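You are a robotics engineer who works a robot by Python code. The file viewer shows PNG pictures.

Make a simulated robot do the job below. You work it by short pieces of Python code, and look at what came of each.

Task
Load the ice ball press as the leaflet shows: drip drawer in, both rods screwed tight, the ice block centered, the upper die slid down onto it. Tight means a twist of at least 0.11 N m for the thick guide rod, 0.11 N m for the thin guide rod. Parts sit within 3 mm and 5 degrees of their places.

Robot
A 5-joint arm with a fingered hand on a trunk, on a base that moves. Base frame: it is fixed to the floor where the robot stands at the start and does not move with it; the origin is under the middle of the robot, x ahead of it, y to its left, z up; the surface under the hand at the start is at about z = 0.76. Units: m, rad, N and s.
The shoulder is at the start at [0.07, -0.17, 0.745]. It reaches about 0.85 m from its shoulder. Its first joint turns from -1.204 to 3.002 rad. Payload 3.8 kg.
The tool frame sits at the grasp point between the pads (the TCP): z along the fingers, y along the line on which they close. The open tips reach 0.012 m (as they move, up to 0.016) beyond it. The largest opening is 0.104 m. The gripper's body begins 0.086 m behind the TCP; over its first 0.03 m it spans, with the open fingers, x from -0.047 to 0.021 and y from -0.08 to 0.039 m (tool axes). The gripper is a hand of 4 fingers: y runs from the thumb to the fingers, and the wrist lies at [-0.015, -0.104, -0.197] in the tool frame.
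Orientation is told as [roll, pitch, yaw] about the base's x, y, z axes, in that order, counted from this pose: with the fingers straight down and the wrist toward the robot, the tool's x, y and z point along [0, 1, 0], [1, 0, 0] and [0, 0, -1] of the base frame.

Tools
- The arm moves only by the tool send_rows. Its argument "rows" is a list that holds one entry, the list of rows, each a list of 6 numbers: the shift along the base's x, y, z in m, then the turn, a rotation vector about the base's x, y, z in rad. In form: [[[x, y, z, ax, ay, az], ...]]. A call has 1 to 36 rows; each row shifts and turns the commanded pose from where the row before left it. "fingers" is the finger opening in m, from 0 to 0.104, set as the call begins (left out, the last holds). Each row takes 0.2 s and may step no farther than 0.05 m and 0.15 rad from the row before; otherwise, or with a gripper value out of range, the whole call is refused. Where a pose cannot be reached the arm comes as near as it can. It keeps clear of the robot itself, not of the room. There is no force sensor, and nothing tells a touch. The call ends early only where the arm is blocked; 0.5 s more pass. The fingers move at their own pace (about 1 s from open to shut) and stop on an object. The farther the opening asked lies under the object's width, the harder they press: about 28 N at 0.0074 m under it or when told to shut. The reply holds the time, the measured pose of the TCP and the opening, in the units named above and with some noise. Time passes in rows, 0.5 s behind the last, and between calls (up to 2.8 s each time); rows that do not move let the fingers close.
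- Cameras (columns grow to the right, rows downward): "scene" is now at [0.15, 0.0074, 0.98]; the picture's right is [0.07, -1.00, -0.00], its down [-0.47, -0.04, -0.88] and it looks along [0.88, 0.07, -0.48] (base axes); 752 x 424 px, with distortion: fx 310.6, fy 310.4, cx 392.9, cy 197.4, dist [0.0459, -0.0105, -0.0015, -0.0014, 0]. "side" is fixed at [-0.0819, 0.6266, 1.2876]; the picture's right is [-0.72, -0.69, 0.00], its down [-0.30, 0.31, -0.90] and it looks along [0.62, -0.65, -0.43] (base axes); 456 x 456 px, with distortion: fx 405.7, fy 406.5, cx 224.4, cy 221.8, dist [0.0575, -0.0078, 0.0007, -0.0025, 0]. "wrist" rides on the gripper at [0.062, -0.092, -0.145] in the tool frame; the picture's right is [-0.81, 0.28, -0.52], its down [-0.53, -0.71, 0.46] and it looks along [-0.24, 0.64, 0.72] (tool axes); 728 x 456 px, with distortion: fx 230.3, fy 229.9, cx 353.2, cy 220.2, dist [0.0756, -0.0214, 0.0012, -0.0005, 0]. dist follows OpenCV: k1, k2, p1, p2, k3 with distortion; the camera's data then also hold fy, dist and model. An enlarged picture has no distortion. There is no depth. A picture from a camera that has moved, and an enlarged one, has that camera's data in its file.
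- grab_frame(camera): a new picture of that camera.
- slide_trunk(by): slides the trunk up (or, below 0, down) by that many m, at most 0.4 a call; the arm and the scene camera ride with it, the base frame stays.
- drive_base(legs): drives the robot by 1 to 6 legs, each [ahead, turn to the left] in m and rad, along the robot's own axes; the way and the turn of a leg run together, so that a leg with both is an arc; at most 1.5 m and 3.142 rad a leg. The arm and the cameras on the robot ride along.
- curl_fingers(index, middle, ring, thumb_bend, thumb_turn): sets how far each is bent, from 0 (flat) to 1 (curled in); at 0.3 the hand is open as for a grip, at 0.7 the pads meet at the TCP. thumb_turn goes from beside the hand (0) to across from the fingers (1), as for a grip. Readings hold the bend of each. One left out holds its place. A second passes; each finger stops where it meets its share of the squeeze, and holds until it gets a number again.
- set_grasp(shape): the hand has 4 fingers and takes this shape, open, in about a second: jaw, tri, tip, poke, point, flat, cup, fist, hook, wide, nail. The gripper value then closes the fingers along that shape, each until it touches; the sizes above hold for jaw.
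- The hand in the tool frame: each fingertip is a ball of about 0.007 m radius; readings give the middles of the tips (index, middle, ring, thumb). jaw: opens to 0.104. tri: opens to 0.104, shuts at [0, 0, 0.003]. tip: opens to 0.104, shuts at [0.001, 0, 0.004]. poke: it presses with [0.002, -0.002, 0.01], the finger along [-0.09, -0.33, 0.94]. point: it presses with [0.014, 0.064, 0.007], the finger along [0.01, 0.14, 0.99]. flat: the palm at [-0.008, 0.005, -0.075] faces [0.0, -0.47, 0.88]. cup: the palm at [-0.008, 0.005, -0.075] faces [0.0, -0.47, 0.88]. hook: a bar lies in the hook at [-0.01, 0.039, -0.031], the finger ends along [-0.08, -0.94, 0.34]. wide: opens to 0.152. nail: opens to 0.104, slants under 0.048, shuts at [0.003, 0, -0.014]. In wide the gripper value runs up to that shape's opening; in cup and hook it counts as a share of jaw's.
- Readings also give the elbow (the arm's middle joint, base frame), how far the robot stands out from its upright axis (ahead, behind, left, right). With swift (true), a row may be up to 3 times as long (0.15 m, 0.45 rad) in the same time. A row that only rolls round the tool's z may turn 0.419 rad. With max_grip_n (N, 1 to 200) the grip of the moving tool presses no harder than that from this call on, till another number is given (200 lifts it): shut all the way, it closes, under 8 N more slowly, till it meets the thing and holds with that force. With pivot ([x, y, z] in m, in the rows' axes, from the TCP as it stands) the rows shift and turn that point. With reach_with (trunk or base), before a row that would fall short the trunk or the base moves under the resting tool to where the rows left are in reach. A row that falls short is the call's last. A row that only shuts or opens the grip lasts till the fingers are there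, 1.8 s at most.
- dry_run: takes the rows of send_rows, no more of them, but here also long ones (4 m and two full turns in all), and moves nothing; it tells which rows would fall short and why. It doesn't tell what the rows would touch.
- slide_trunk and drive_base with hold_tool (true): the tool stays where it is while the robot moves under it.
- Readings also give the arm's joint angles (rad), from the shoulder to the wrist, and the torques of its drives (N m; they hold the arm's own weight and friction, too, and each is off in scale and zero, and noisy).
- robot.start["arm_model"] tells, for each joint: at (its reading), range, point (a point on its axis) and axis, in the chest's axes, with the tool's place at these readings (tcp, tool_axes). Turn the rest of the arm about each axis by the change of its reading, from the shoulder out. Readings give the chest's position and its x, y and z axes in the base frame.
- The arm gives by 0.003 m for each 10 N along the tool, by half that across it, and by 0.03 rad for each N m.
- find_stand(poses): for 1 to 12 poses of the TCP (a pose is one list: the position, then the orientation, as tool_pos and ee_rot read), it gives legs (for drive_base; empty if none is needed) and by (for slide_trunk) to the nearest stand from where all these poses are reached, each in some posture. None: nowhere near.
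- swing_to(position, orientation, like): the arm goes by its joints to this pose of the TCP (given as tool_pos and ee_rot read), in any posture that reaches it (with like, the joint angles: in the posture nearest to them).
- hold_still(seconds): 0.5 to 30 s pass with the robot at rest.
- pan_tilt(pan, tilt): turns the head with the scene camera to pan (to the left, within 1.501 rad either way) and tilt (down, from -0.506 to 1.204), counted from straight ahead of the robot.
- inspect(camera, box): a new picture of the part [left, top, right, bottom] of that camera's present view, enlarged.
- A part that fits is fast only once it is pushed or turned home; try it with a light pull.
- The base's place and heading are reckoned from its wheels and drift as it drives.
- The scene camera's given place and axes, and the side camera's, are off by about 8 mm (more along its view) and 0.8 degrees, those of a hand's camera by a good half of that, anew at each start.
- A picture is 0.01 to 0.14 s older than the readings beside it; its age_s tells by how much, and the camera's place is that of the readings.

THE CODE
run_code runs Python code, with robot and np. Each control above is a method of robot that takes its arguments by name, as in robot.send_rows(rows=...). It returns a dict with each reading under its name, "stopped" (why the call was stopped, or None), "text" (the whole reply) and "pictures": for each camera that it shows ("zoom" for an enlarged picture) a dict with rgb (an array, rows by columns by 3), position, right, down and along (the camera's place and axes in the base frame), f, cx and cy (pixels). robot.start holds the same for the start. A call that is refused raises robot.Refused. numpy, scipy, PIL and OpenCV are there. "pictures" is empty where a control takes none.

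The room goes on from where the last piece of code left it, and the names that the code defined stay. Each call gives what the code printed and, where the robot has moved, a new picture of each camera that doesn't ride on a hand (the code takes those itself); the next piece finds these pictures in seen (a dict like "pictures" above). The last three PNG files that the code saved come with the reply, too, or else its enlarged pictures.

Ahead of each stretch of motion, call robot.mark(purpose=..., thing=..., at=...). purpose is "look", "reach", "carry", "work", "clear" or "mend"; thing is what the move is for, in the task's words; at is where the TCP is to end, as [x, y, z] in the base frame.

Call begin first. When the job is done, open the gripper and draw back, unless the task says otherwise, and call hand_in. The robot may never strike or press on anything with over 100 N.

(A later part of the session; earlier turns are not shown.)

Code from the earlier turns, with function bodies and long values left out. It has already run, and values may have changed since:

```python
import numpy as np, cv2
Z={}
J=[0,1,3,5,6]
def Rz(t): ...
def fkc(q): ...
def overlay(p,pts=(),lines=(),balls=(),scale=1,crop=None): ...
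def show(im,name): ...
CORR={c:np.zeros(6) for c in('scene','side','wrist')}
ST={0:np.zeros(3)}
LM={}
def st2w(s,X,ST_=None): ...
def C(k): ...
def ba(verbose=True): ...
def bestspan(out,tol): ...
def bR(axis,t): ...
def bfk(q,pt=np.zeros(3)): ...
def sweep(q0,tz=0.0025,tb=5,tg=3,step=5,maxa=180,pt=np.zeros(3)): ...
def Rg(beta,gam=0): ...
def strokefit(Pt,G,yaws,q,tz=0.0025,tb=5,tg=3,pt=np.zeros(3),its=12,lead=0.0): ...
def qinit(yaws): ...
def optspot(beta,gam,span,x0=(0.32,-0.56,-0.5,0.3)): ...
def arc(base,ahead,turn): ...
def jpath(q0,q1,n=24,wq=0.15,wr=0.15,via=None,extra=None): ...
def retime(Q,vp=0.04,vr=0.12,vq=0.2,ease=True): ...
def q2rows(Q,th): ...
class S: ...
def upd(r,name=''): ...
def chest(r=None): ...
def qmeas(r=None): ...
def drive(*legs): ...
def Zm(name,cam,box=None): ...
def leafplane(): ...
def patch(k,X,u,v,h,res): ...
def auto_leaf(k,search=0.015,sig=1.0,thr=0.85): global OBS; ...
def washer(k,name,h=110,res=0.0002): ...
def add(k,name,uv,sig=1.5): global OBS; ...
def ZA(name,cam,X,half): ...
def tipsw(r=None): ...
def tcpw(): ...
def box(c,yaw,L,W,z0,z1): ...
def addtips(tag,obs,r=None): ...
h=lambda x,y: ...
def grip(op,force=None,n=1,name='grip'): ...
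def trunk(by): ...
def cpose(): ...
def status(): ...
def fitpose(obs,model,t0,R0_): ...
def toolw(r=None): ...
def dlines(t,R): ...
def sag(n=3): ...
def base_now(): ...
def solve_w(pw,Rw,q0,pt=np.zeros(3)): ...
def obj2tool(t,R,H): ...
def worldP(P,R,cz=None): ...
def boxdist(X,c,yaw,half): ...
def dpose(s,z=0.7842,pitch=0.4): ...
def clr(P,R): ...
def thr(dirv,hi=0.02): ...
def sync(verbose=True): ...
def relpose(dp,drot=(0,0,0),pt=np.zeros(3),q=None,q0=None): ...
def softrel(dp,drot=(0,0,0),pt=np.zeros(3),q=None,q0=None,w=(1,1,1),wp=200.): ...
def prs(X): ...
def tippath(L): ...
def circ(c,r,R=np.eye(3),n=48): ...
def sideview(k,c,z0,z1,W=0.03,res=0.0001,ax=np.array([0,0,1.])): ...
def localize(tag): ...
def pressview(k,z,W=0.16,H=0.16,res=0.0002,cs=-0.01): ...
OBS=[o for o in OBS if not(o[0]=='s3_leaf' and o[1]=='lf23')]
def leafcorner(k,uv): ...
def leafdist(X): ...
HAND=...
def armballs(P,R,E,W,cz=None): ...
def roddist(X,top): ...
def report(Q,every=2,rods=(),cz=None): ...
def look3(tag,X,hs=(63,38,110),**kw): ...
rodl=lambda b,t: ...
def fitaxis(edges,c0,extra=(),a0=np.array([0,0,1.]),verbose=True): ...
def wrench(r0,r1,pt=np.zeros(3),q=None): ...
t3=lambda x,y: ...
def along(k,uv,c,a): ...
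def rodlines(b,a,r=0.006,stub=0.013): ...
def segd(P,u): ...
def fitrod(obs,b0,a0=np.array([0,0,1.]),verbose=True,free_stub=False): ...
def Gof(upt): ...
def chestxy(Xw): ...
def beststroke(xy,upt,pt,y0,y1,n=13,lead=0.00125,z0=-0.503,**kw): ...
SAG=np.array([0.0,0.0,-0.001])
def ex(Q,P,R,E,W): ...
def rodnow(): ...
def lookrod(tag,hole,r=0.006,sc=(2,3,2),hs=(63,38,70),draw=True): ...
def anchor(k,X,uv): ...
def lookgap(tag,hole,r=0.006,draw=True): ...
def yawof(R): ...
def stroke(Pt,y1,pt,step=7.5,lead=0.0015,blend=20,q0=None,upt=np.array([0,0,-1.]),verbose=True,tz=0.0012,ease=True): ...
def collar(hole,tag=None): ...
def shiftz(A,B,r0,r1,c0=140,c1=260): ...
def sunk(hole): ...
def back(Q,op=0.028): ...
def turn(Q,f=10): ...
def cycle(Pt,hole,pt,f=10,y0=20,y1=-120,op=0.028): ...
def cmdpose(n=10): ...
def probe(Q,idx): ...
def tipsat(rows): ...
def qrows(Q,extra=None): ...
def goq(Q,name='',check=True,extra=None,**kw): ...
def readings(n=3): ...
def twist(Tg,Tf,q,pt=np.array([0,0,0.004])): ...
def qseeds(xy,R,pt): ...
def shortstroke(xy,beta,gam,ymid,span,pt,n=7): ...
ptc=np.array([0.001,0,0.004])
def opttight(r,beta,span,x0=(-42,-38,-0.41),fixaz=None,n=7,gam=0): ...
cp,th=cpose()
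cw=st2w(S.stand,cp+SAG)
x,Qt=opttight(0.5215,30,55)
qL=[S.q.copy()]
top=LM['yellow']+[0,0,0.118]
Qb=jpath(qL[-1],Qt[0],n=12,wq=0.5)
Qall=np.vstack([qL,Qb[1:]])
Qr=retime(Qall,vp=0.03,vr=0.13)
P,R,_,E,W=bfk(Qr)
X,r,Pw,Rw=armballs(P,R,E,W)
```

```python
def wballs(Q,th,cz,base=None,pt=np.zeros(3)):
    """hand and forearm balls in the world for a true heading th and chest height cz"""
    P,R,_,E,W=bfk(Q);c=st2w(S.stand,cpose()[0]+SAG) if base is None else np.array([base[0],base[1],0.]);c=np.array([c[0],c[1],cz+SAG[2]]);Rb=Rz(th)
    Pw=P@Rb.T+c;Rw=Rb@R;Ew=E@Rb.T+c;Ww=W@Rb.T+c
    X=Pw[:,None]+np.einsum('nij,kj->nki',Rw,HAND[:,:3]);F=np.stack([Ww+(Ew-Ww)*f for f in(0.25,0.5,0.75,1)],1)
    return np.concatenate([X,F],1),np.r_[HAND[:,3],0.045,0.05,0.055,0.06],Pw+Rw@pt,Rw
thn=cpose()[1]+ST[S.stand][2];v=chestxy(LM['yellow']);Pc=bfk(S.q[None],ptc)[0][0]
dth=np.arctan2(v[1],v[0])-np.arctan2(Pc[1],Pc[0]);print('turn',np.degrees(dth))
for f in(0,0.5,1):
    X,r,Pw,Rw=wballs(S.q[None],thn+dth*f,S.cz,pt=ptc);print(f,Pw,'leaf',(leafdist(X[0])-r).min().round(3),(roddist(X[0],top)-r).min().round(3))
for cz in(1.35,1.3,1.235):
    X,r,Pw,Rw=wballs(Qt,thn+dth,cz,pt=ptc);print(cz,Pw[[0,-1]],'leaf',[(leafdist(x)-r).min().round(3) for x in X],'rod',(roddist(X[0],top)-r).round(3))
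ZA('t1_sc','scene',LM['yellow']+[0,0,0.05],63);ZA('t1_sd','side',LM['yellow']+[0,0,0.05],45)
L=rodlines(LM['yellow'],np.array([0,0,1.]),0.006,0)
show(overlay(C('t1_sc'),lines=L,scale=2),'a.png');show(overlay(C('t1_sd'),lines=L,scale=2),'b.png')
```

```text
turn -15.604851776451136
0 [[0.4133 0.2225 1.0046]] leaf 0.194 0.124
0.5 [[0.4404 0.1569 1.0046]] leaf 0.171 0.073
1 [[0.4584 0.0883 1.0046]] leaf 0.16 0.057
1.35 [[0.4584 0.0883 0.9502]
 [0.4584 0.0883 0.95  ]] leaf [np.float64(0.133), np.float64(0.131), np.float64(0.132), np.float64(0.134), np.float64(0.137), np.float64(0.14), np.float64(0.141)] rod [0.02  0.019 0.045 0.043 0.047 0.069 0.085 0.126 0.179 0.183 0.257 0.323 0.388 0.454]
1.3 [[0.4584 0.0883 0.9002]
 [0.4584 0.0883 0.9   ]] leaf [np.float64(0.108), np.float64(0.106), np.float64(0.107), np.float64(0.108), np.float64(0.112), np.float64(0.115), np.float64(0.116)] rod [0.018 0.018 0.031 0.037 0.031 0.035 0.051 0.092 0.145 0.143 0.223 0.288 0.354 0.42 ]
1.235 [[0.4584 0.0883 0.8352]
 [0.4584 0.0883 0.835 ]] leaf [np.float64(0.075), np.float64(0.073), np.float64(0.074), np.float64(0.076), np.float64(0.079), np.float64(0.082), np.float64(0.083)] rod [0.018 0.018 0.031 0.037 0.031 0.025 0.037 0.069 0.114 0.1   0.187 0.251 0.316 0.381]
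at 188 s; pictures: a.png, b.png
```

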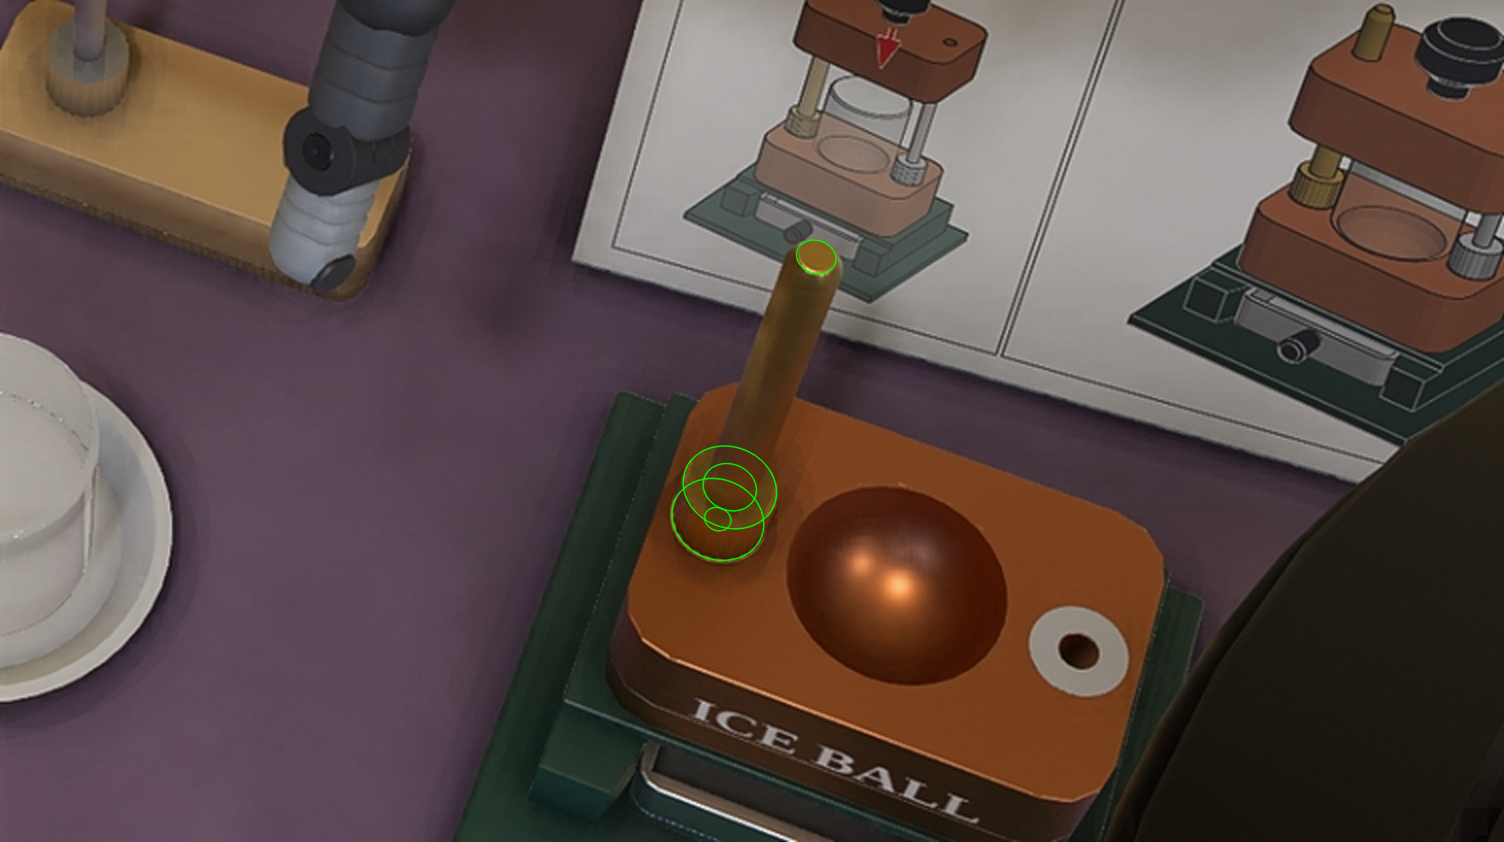

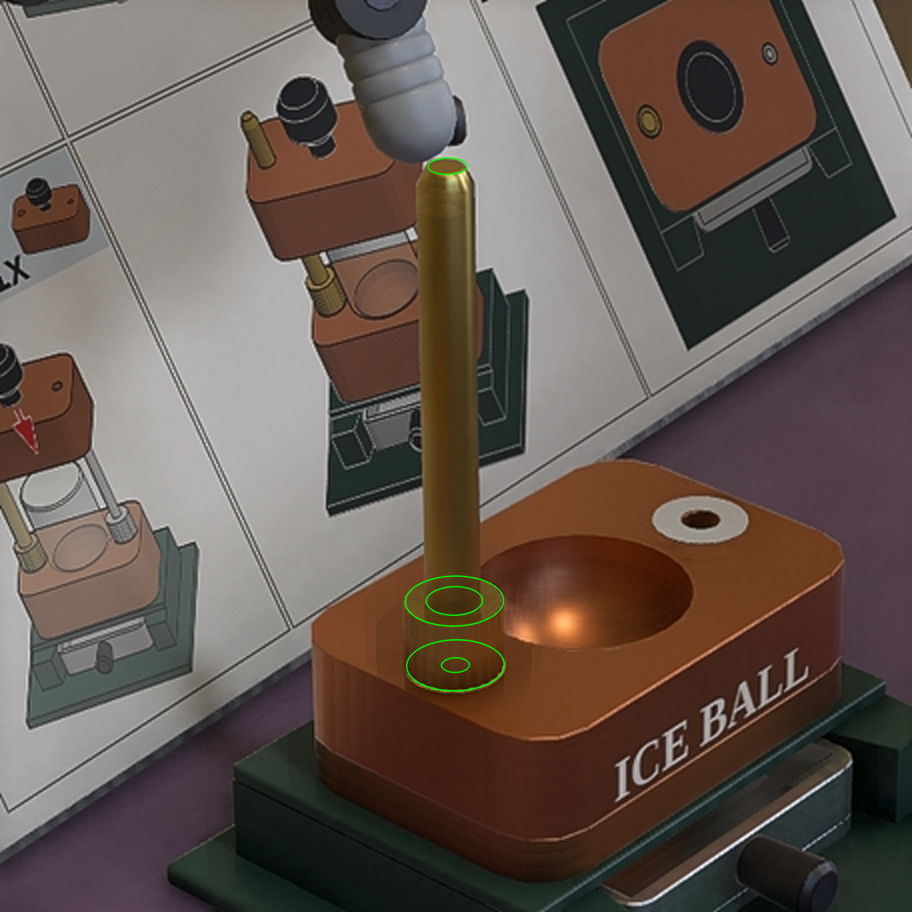

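```python
drive((0,dth*1.008))
localize('t2')
add('t2_press','white',washer('t2_press','white'),1.0)
ba()
show(overlay(C('t2_press'),lines=L+[circ(LM['white'],0.011)],scale=2),'a.png')
v=chestxy(LM['yellow']);Pc=bfk(S.q[None],ptc)[0][0];print(v,Pc)
p,Rt=toolw();print(p+Rt@ptc,LM['yellow'])
```

```text
t 191.6 tcp [0.4588 0.09   1.0083] rpy [29.8 -1.1 40.6] open 0.0965 | cz 1.4044 (1.4051) th 52.19 | meas-cmd [ 1.9 -1.  -0.3] [0.02 0.16 0.24] dq [-0.001  0.004 -0.004  0.009  0.003] tau [3.01 9.29 0.55 0.24 0.1 ]
t2_leaf leaflet matches 10
t2_press white dia 21.7 21.8 off mm [ 0.3 -0.3]
rms 6.962419050155829
bad [('rods', 'thintop', array([-6.9,  2.6])), ('srods', 'thintop', array([13.1,  3.3])), ('sdrawer', 'drawerinBR', array([ 2.1, -2.3])), ('hand', 't0_0', array([ 0.6, -6.7])), ('hand', 't0_2', array([ 3.7, -6.1])), ('hand', 't0_3', array([-8.2, -3.9])), ('s1_rods', 'thintop', array([-0.9, 12.4])), ('d_sc', 'drawerinFL', array([-3. , -1.1])), ('d_sc', 't1_0', array([ 3.3, -2.5])), ('d_sc', 't1_3', array([ 5.5, -3.2])), ('d_w', 't1_3', array([-10.2,   7.1])), ('d_leaf', 'lf0', array([0.6, 2.3])), ('d_press', 'yellow', array([1.4, 0.2])), ('s3_leaf', 'lf5', array([-14.2,   0.2])), ('s3_leaf', 'lf7', array([-11.9,   0.4])), ('s3_leaf', 'lf8', array([-10.3,  -1.3])), ('s3_leaf', 'lf10', array([-10.3,   4.1])), ('s3_leaf', 'lf13', array([-9., -1.])), ('s3_leaf', 'lf14', array([-8.3, -2.1])), ('s3_leaf', 'lf15', array([-5.9,  0.4])), ('s3_leaf', 'lf26', array([-11.3,   3. ])), ('s3_press', 'yellow', array([ 0., 22.])), ('s3_press', 'white', array([ 4.5, 12.4])), ('t_w', 'thicktop', array([115.1,  -0.3])), ('t_w', 'thintop', array([ 3.6, -0.4])), ('t_w', 'diebig', array([ 27.1, -28.2])), ('t_sc', 'thintop', array([-20.4, -48.7]))]
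scene [-0.0011 -0.0042  0.0048  0.0004 -0.0199  0.0027] [0.0009 0.0009 0.0004 0.0016 0.0017 0.0005]
side [ 0.0115 -0.0108  0.0035 -0.0093 -0.0077 -0.0022] [0.0026 0.0021 0.0014 0.002  0.0025 0.0014]
wrist [ 0.0055 -0.0047  0.012   0.0081 -0.0171 -0.0037] [0.0009 0.0009 0.0009 0.0033 0.004  0.0019]
{0: array([0., 0., 0.]), 1: array([ 0.0025, -0.0026, -0.0019]), 2: array([ 0.0047, -0.0054, -0.004 ]), 3: array([ 0.0124,  0.0264, -0.0735]), 4: array([ 0.0062, -0.0069, -0.0072])}
[ 0.3949 -0.3373 -0.5761] [ 0.3938 -0.3419 -0.3988]
[0.4638 0.0821 1.0053] [0.459  0.0867 0.8273]
at 192 s; pictures: scene, side, a.png
```

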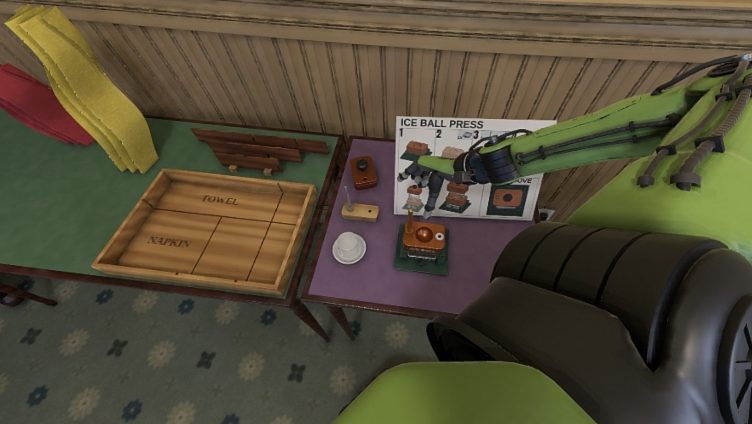

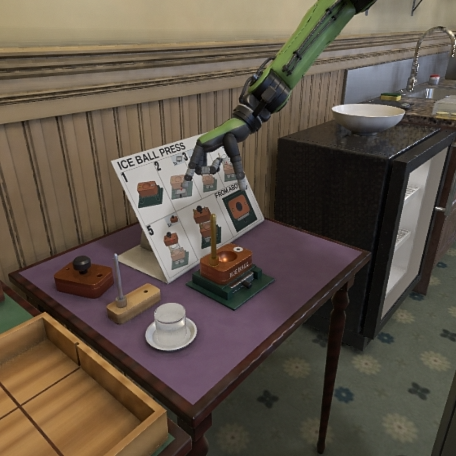

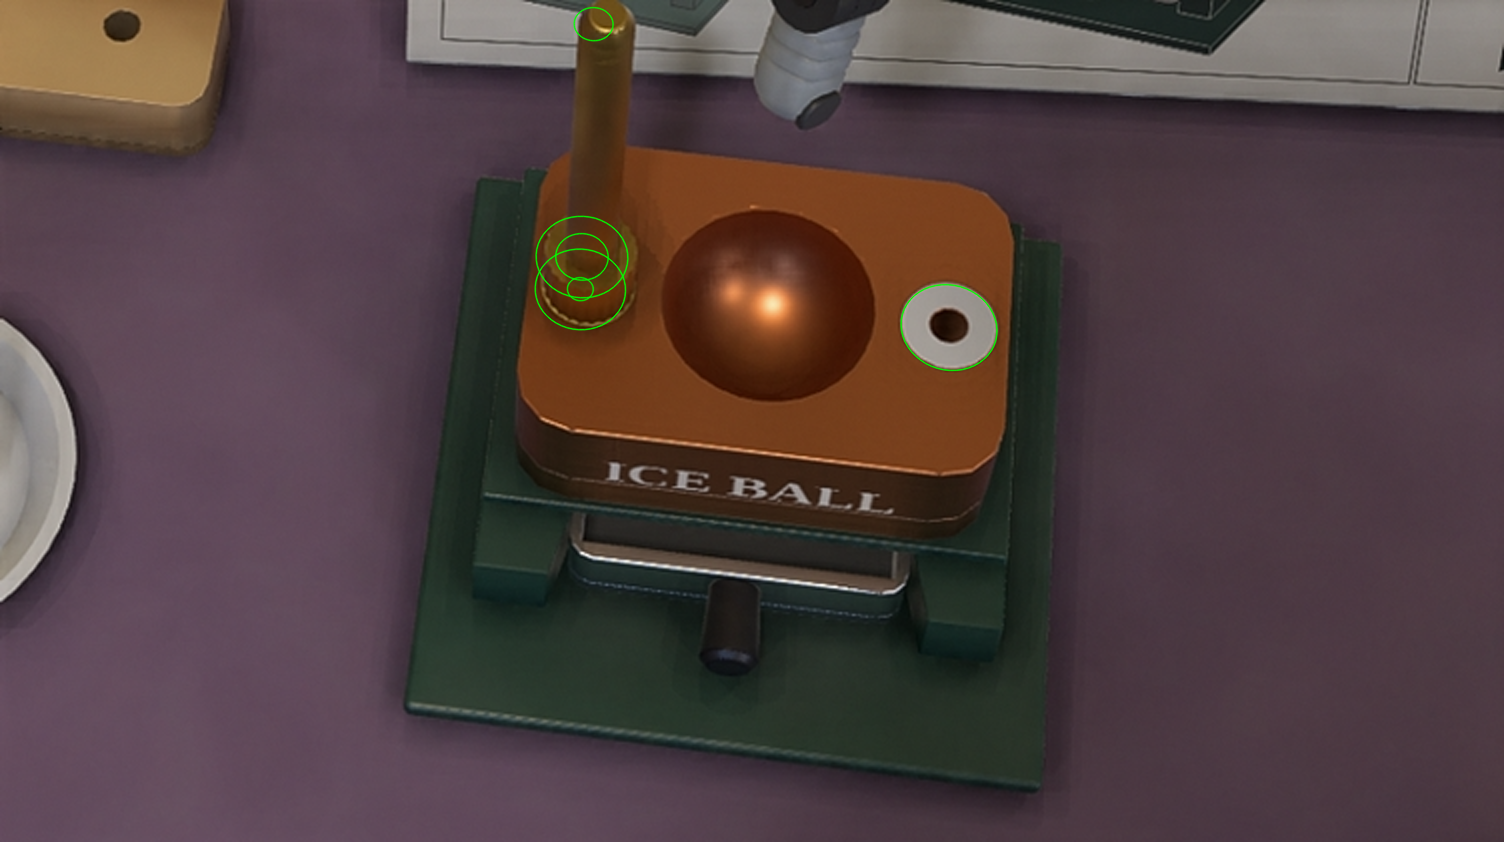

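```python
from collections import Counter
print(Counter(o[0] for o in OBS))
print([(k,Z[k]['stand'],Z[k]['reading']['clock']) for k in sorted({o[0] for o in OBS})])
OBS=[o for o in OBS if o[0] not in('t_w','t_sc')]
ST[3]=np.array([0.0018,-0.0012,-0.0097]);ST[4]=ST[3].copy();LM['thintop']=np.array([0.5293,0.2797,0.9037])
ba();ba()
for n in('yellow','white','thintop','icetop','knobtop','diebig','diesmall'):print(n,LM[n])
```

```text
Counter({'s1_leaf': 19, 'd_leaf': 18, 'spress': 14, 'press': 13, 'c_leaf': 12, 'lf_sd1': 10, 't2_leaf': 10, 'lf_sc1': 8, 's3_leaf': 8, 'lf_w': 7, 'lf_sc3': 7, 'wpress': 6, 'd_w': 6, 'lf_sd2': 5, 'lf_sc2': 5, 'lf_sd3': 5, 'd_sc': 5, 'rods': 4, 'sdrawer': 4, 'shand': 4, 's1_rods': 4, 'sdie': 3, 'drawer': 3, 'hand': 3, 'whand': 3, 'wdie': 3, 't_w': 3, 'srods': 2, 's1_press': 2, 'd_sd': 2, 'd_press': 2, 's3_press': 2, 'ice': 1, 'sice': 1, 's1_ice': 1, 'c_sc': 1, 'c_w': 1, 't_sc': 1, 't2_press': 1})
Traceback (most recent call last):
  File "code92", line 3, in <module>
    print([(k,Z[k]['stand'],Z[k]['reading']['clock']) for k in sorted({o[0] for o in OBS})])
                            ~~~~^^^^^^^^^^^
KeyError: 'reading'
at 192 s; pictures: none, as the robot has not moved
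```

```python
print([(k,Z[k].get('stand'),Z[k].get('reading',{}).get('clock')) for k in sorted({o[0] for o in OBS})])
OBS=[o for o in OBS if o[0] not in('t_w','t_sc')]
ST[3]=np.array([0.0018,-0.0012,-0.0097]);ST[4]=ST[3].copy();LM['thintop']=np.array([0.5293,0.2797,0.9037])
ba(False);ba()
for n in('yellow','white','thintop','icetop','knobtop','diebig','diesmall'):print(n,LM[n])
```

```text
[('c_leaf', 2, 21.2), ('c_sc', 2, 21.2), ('c_w', 2, 21.2), ('d_leaf', 1, 15.0), ('d_press', 1, 15.0), ('d_sc', 1, 15.0), ('d_sd', 1, 15.0), ('d_w', 1, 15.0), ('drawer', 0, None), ('hand', 0, None), ('ice', 0, None), ('lf_sc1', 0, None), ('lf_sc2', 0, None), ('lf_sc3', 0, None), ('lf_sd1', 0, None), ('lf_sd2', 0, None), ('lf_sd3', 0, None), ('lf_w', 0, None), ('press', 0, None), ('rods', 0, None), ('s1_ice', 1, 6.7), ('s1_leaf', 1, 6.7), ('s1_press', 1, 6.7), ('s1_rods', 1, 6.7), ('s3_leaf', 3, 54.0), ('s3_press', 3, 54.0), ('sdie', 0, None), ('sdrawer', 0, None), ('shand', 0, None), ('sice', 0, None), ('spress', 0, None), ('srods', 0, None), ('t2_leaf', 4, 191.6), ('t2_press', 4, 191.6), ('t_sc', 3, 70.7), ('t_w', 3, 70.7), ('wdie', 0, None), ('whand', 0, None), ('wpress', 0, None)]
rms 0.6051931629651305
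bad [('whand', 't0_3', array([  3.3, -12. ])), ('d_sc', 'drawerinFL', array([-3. ,  0.2]))]
scene [-0.0061 -0.0012  0.0035  0.0061 -0.0099  0.0026] [0.0007 0.0008 0.0003 0.0013 0.0012 0.0004]
side [ 0.0048 -0.0034  0.0005 -0.0024 -0.0004  0.0024] [0.0022 0.0017 0.0012 0.0017 0.0021 0.0012]
wrist [ 0.0012 -0.0037  0.0084  0.0095 -0.0003  0.0003] [0.0007 0.0008 0.0007 0.0029 0.0031 0.0015]
{0: array([0., 0., 0.]), 1: array([ 0.001 ,  0.0005, -0.0032]), 2: array([ 0.0014, -0.0004, -0.0075]), 3: array([ 0.0018, -0.0011, -0.0097]), 4: array([ 0.0015, -0.0005, -0.0102])}
yellow [0.4583 0.0883 0.8265]
white [0.4624 0.0044 0.8265]
thintop [0.5291 0.2796 0.904 ]
icetop [0.4072 0.2533 0.8163]
knobtop [0.6813 0.2775 0.8301]
diebig [0.6434 0.2604 0.7956]
diesmall [0.7188 0.2951 0.7957]
at 192 s; pictures: none, as the robot has not moved
```

```python
import copy
def snap(): 
    global BK;BK=copy.deepcopy((OBS,ST,LM,CORR))
snap()
v=chestxy(LM['yellow']);Pc=bfk(S.q[None],ptc)[0][0];print(v,Pc,np.hypot(*v[:2]),np.degrees(np.arctan2(v[1],v[0])))
p,Rt=toolw();print(p+Rt@ptc,LM['yellow'])
x,Qt=opttight(np.hypot(*v[:2]),30,55,x0=x,fixaz=np.degrees(np.arctan2(v[1],v[0])))
print(Qt.round(3),S.q)
T_=tipsw();bl=[(T_[0],0.007),(T_[3],0.007)]
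ZA('t2_sc','scene',LM['yellow']+[0,0,0.15],70);ZA('t2_sd','side',LM['yellow']+[0,0,0.16],60);ZA('t2_w','wrist',LM['yellow']+[0,0,0.14],150)
for s,n in(('_sc','a.png'),('_sd','b.png'),('_w','c.png')):show(overlay(C('t2'+s),scale=2,balls=bl,lines=L),n)
```

```text
[ 0.3945 -0.3423 -0.5769] [ 0.3938 -0.3419 -0.3988] 0.5223095910140729 -40.94719923267923
[0.4594 0.087  1.0053] [0.4583 0.0883 0.8265]
30 55 [-40.947 -39.475  -0.399] dz [-0.3  0.2  0.  -0.  -0.   0.  -0. ] b [ 0.3  1.8  0.5 -1.2 -1.8 -0.7  1.1] g [ 1.2 -0.8 -0.2  0.5  1.   0.6 -1.5] margin 0.23
[[-0.805  1.489  1.949 -0.116  1.977]
 [-0.814  1.494  2.038 -0.328  2.09 ]
 [-0.779  1.39   2.103 -0.495  2.111]
 [-0.725  1.249  2.158 -0.657  2.093]
 [-0.65   1.085  2.212 -0.848  2.031]
 [-0.552  0.916  2.258 -1.072  1.944]
 [-0.449  0.779  2.282 -1.292  1.894]] [-0.8055  1.4873  1.9499 -0.1147  1.9734]
at 195 s; pictures: a.png, b.png, c.png
```

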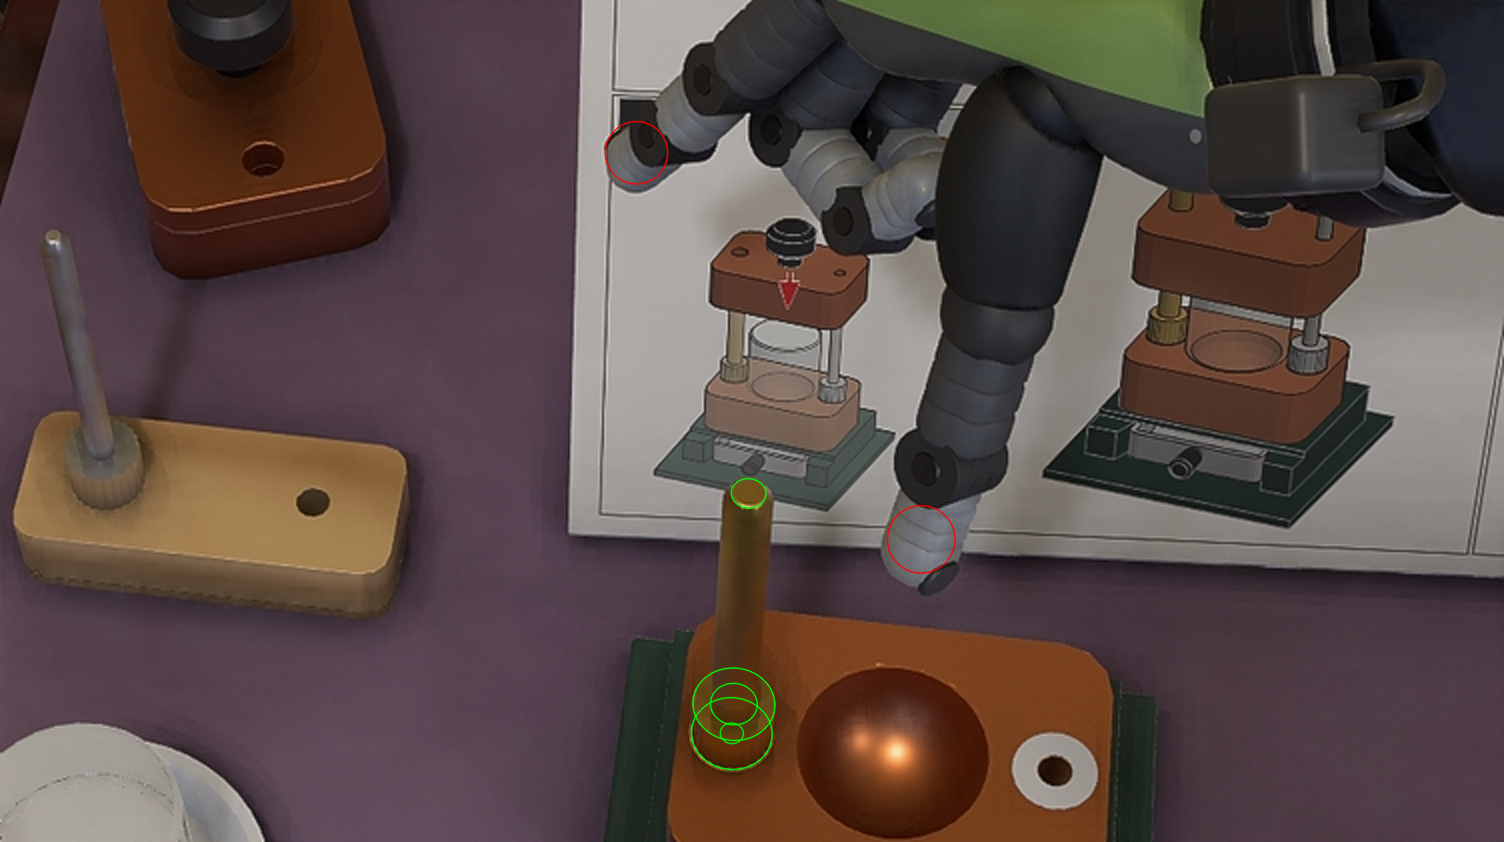

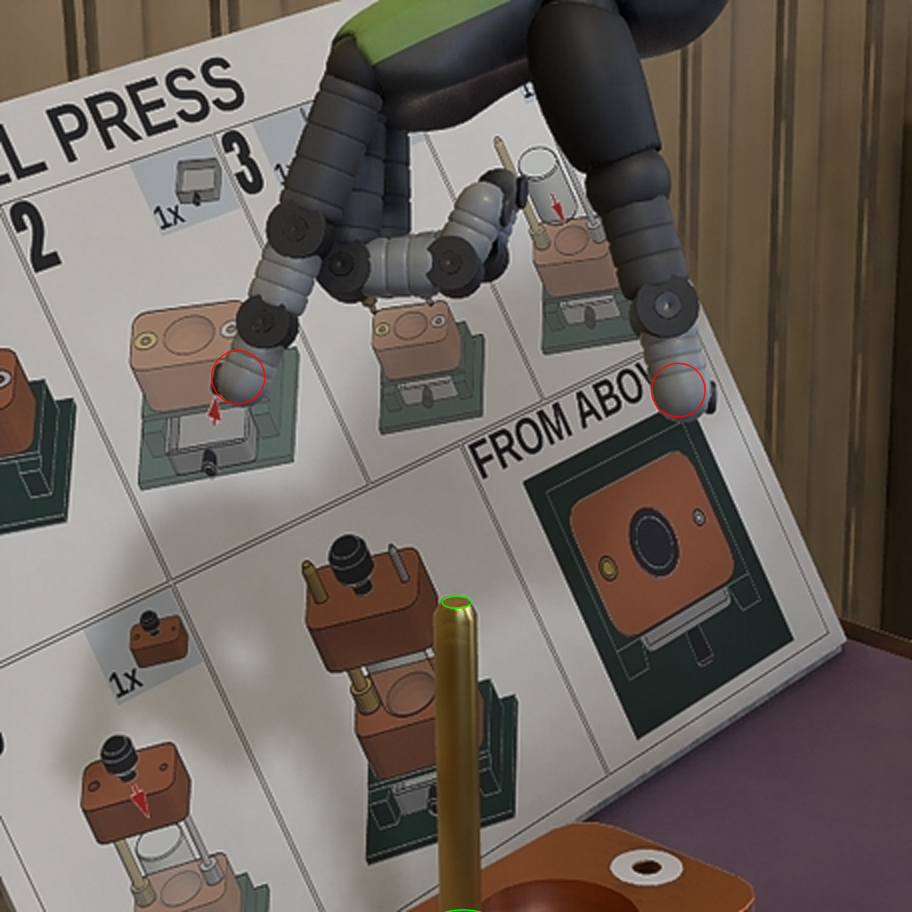

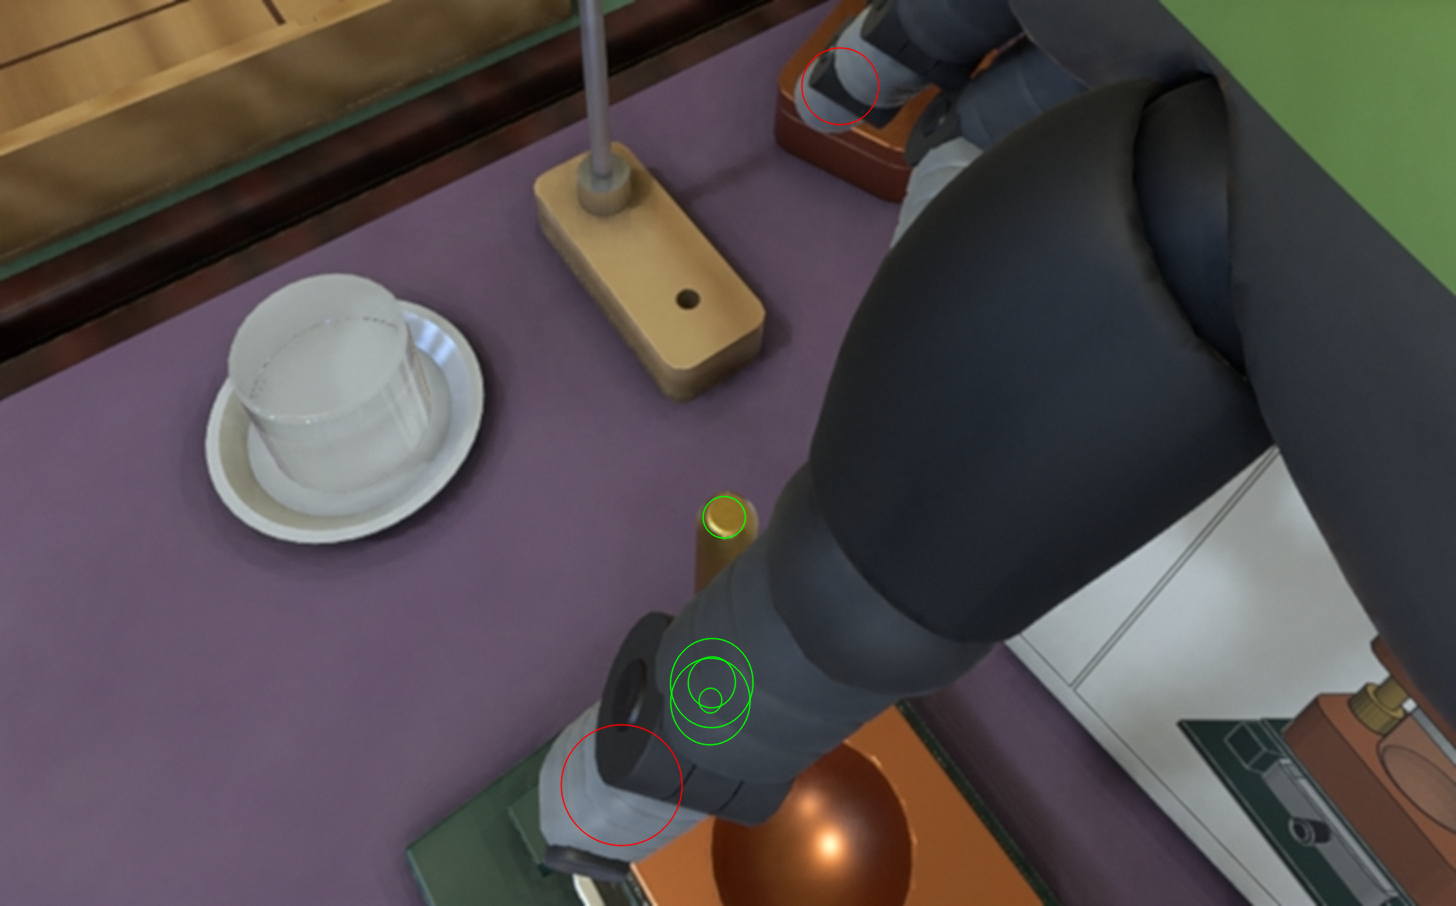

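```python
goq(np.array([S.q,Qt[0]]),'narrow',fingers=0.038)
p,Rt=toolw();zc=wballs(S.q[None],0,S.cz,pt=ptc)[2][0,2];print(zc,(p+Rt@ptc),S.r['fingertips'])
trunk(0.8372-zc)
p,Rt=toolw();print(p+Rt@ptc,S.r['fingertips'])
def looktips(tag,X,lines=(),hs=(45,28,70),idx=(0,3)):
    T_=tipsw();bl=[(T_[i],0.007) for i in idx]
    ZA(tag+'_sc','scene',X,max(63,hs[0]));ZA(tag+'_sd','side',X,max(38,hs[1]));ZA(tag+'_w','wrist',X,hs[2])
    for s,n in(('_sc','a.png'),('_sd','b.png'),('_w','c.png')):show(overlay(C(tag+s),scale=2,balls=bl,lines=lines),n)
looktips('t3',LM['yellow']+[0,0,0.02],L)
```

```text
t 197.4 tcp [0.4598 0.0908 1.0093] rpy [29.7 -1.  40.7] open 0.0653 | cz 1.4044 (1.4051) th 52.20 | meas-cmd [ 2.2 -0.3  0.3] [-0.1   0.18  0.5 ] dq [-0.001  0.007 -0.006  0.013  0.004] tau [3.31 8.83 0.32 0.29 0.03]
1.0050073426861563 [0.4604 0.0878 1.0063] [[0.0004, 0.0413, 0.0043], [-0.009, -0.004, -0.0467], [-0.0255, -0.007, -0.0547], [0.0001, -0.0387, 0.003]]
t 199.8 tcp [0.4593 0.0914 0.8402] rpy [29.7 -1.1 40.5] open 0.0376 | cz 1.2366 (1.2356) th 52.21 | meas-cmd [ 1.6  0.2 -1. ] [-0.02  0.1   0.32] dq [-0.001  0.008 -0.005  0.011  0.006] tau [ 2.88  8.36  0.24  0.26 -0.01]
[0.46   0.0884 0.8372] [[0.0, 0.0251, 0.0033], [-0.009, -0.004, -0.0467], [-0.0255, -0.007, -0.0547], [0.0004, -0.0272, 0.0023]]
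at 200 s; pictures: scene, side, a.png, b.png, c.png
```

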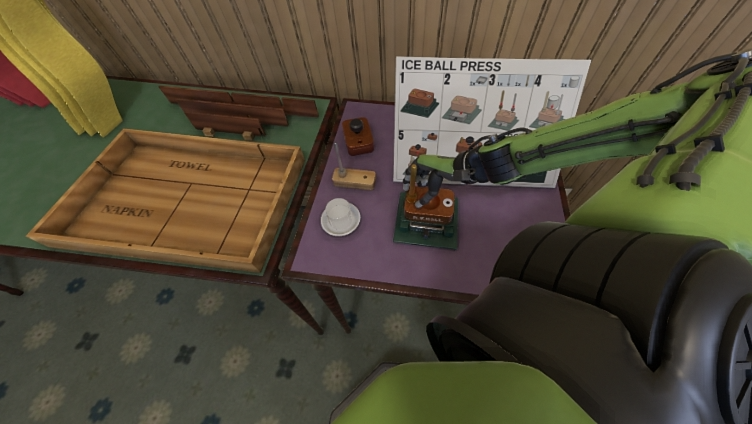

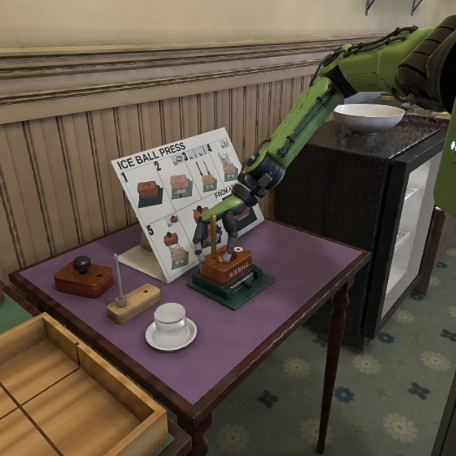

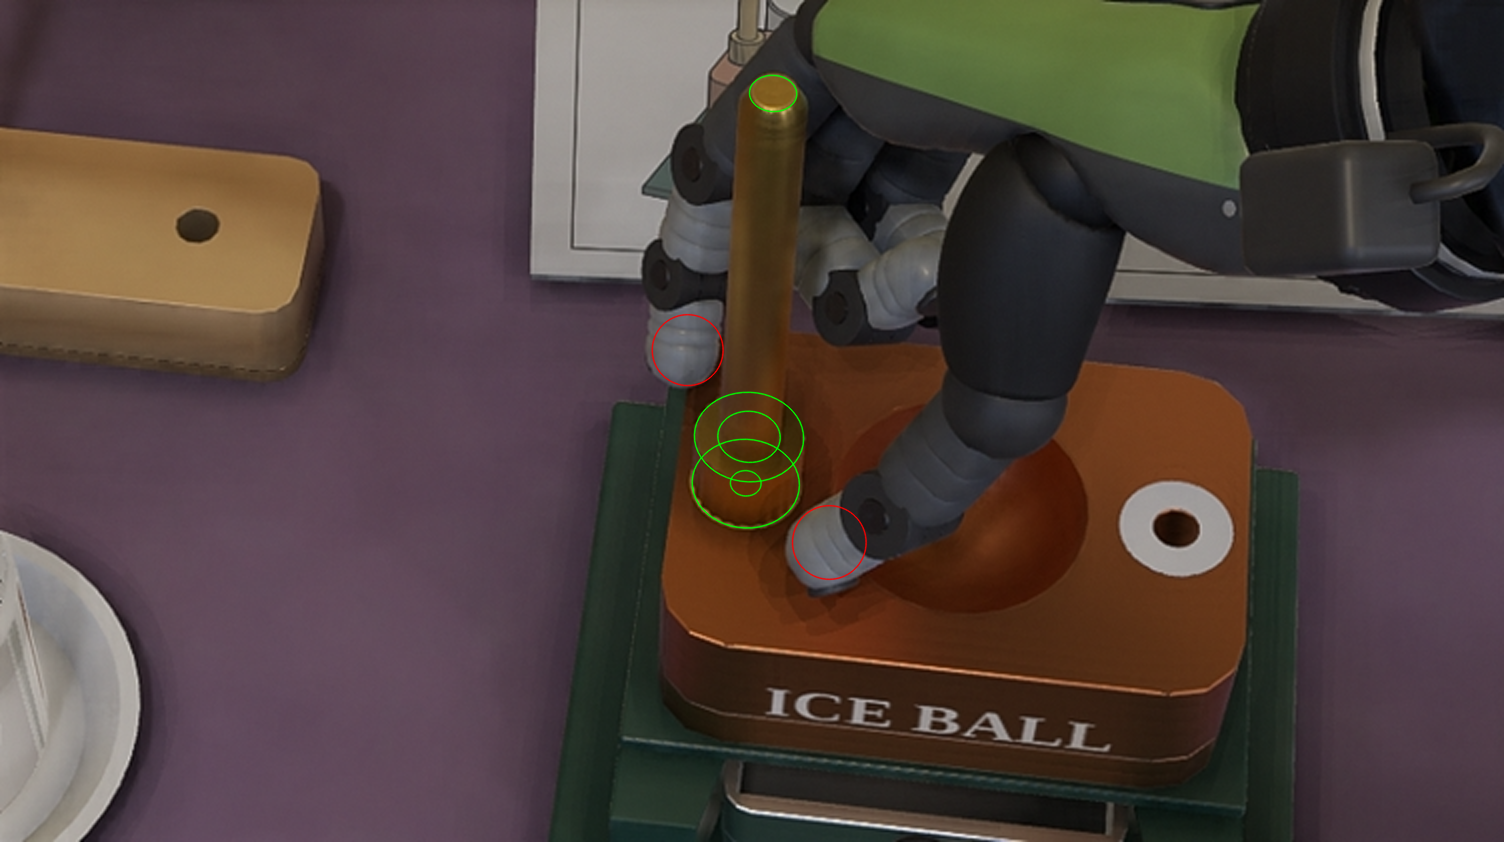

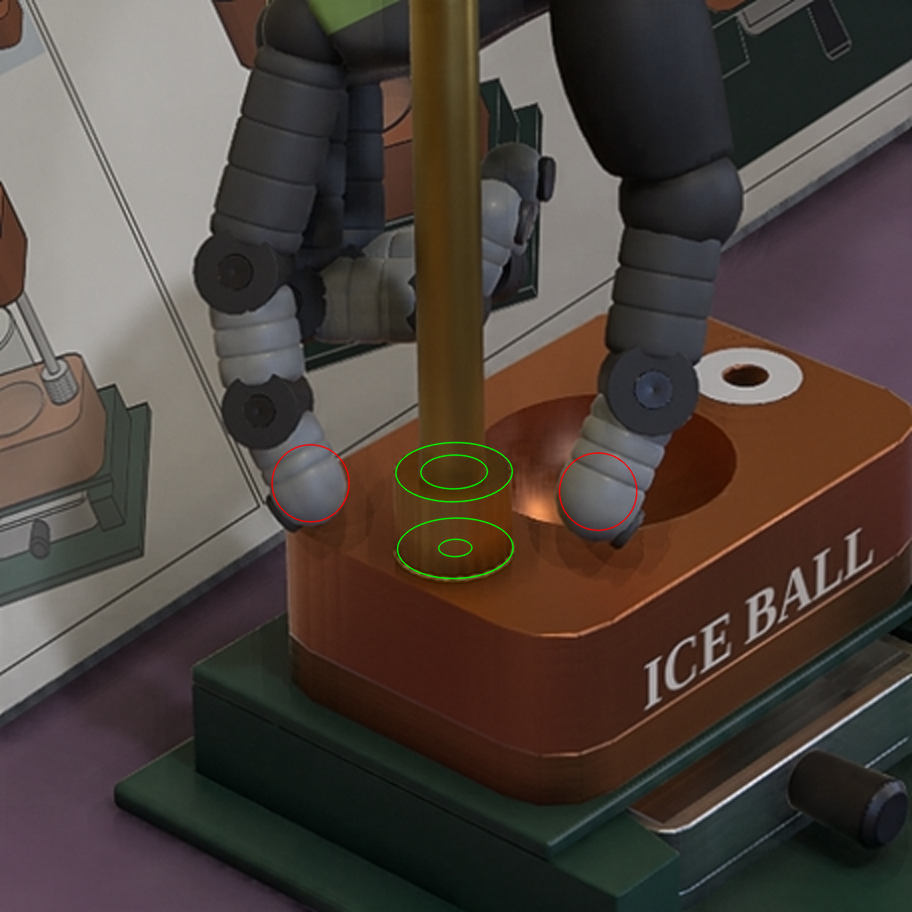

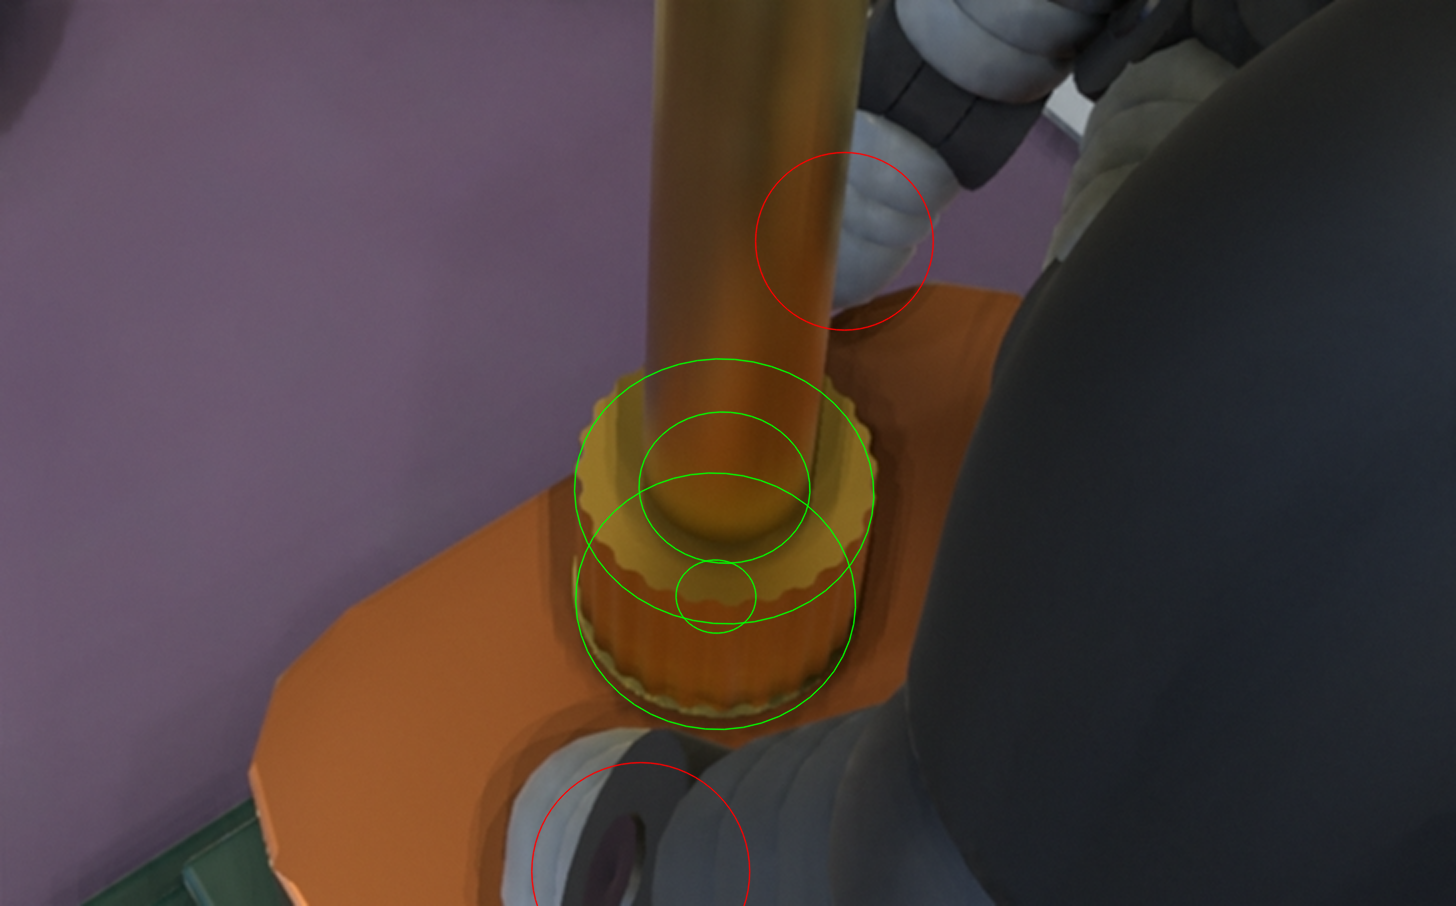

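```python
robot.mark(purpose='work',thing='thick guide rod (tighten)',at=[0.458,0.088,0.840])
T0free=np.array(S.r['joint torques'])[J]
Pt=np.array([v[0],v[1],x[2]])
def tstroke(Pt,y0,y1,q0,n,lead=0.0):
    w=np.ones(n);w[0]=w[-1]=0.5 if n>2 else 1
    ys=np.radians(y0+(y1-y0)*np.r_[0,np.cumsum(w)]/w.sum());Q=[q0];B=[]
    for y in ys[1:]:
        q,b=strokefit(Pt,Rg(30,0),np.array([y]),Q[-1][None],pt=ptc,its=25,tz=0.001,tb=3,tg=2);Q.append(q[0]);B.append(b[0]*[.3,.3,1,3,2,.5])
    print('err',np.abs(B).max(0).round(2));return np.array(Q)
ya=np.degrees(yawof(fkc(S.q)[1]));print(ya)
grip(0.0,18)
Tg0=np.array(S.r['joint torques'])[J]
ZA('k0','wrist',LM['yellow']+[0,0,0.012],61)
Q1=tstroke(Pt,ya,ya-26,S.q,6);goq(Q1,'twist');print(S.r['fingertips'],S.r['bend'],S.r['opening'])
Tg1=np.array(S.r['joint torques'])[J]
ZA('k1','wrist',LM['yellow']+[0,0,0.012],61);ZA('k1s','side',LM['yellow']+[0,0,0.02],38)
show(np.vstack([Z['k0']['rgb'],Z['k1']['rgb']]),'a.png');show(overlay(C('k1s'),scale=2,lines=L+[circ(LM['white'],0.011)]),'b.png')
```

```text
-12.021691533639862
t 201.3 tcp [0.459  0.0915 0.8395] rpy [29.7 -0.9 40.5] open 0.014 | cz 1.2366 (1.2370) th 52.21 | meas-cmd [ 1.   0.2 -1.7] [-0.18  0.19  0.26] dq [-0.001  0.005 -0.006  0.011 -0.   ] tau [3.42 8.94 1.27 0.86 0.15]
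   tips [[0.001, 0.015, 0.0037], [-0.0091, -0.0032, -0.0521], [-0.0244, -0.0073, -0.0608], [0.0, -0.0154, 0.0032]] [0.63, 0.96, 0.99, 0.64, 1.0]
err [0.02 0.01 0.28 1.68 0.94 0.01]
t 203.1 tcp [0.4595 0.0913 0.84  ] rpy [31.3 -0.2 14.6] open 0.0136 | cz 1.2366 (1.2360) th 52.21 | meas-cmd [ 2.6  0.5 -0.9] [0.22 0.26 0.42] dq [-0.006  0.015 -0.007  0.017  0.015] tau [1.27 8.92 1.36 0.27 0.13]
[[-0.0007, 0.0142, 0.0039], [-0.0096, -0.0023, -0.0577], [-0.0255, -0.0041, -0.0662], [-0.003, -0.0149, 0.002]] [0.63, 1.0, 1.0, 0.64, 1.0] 0.0136
at 203 s; pictures: scene, side, a.png, b.png
```

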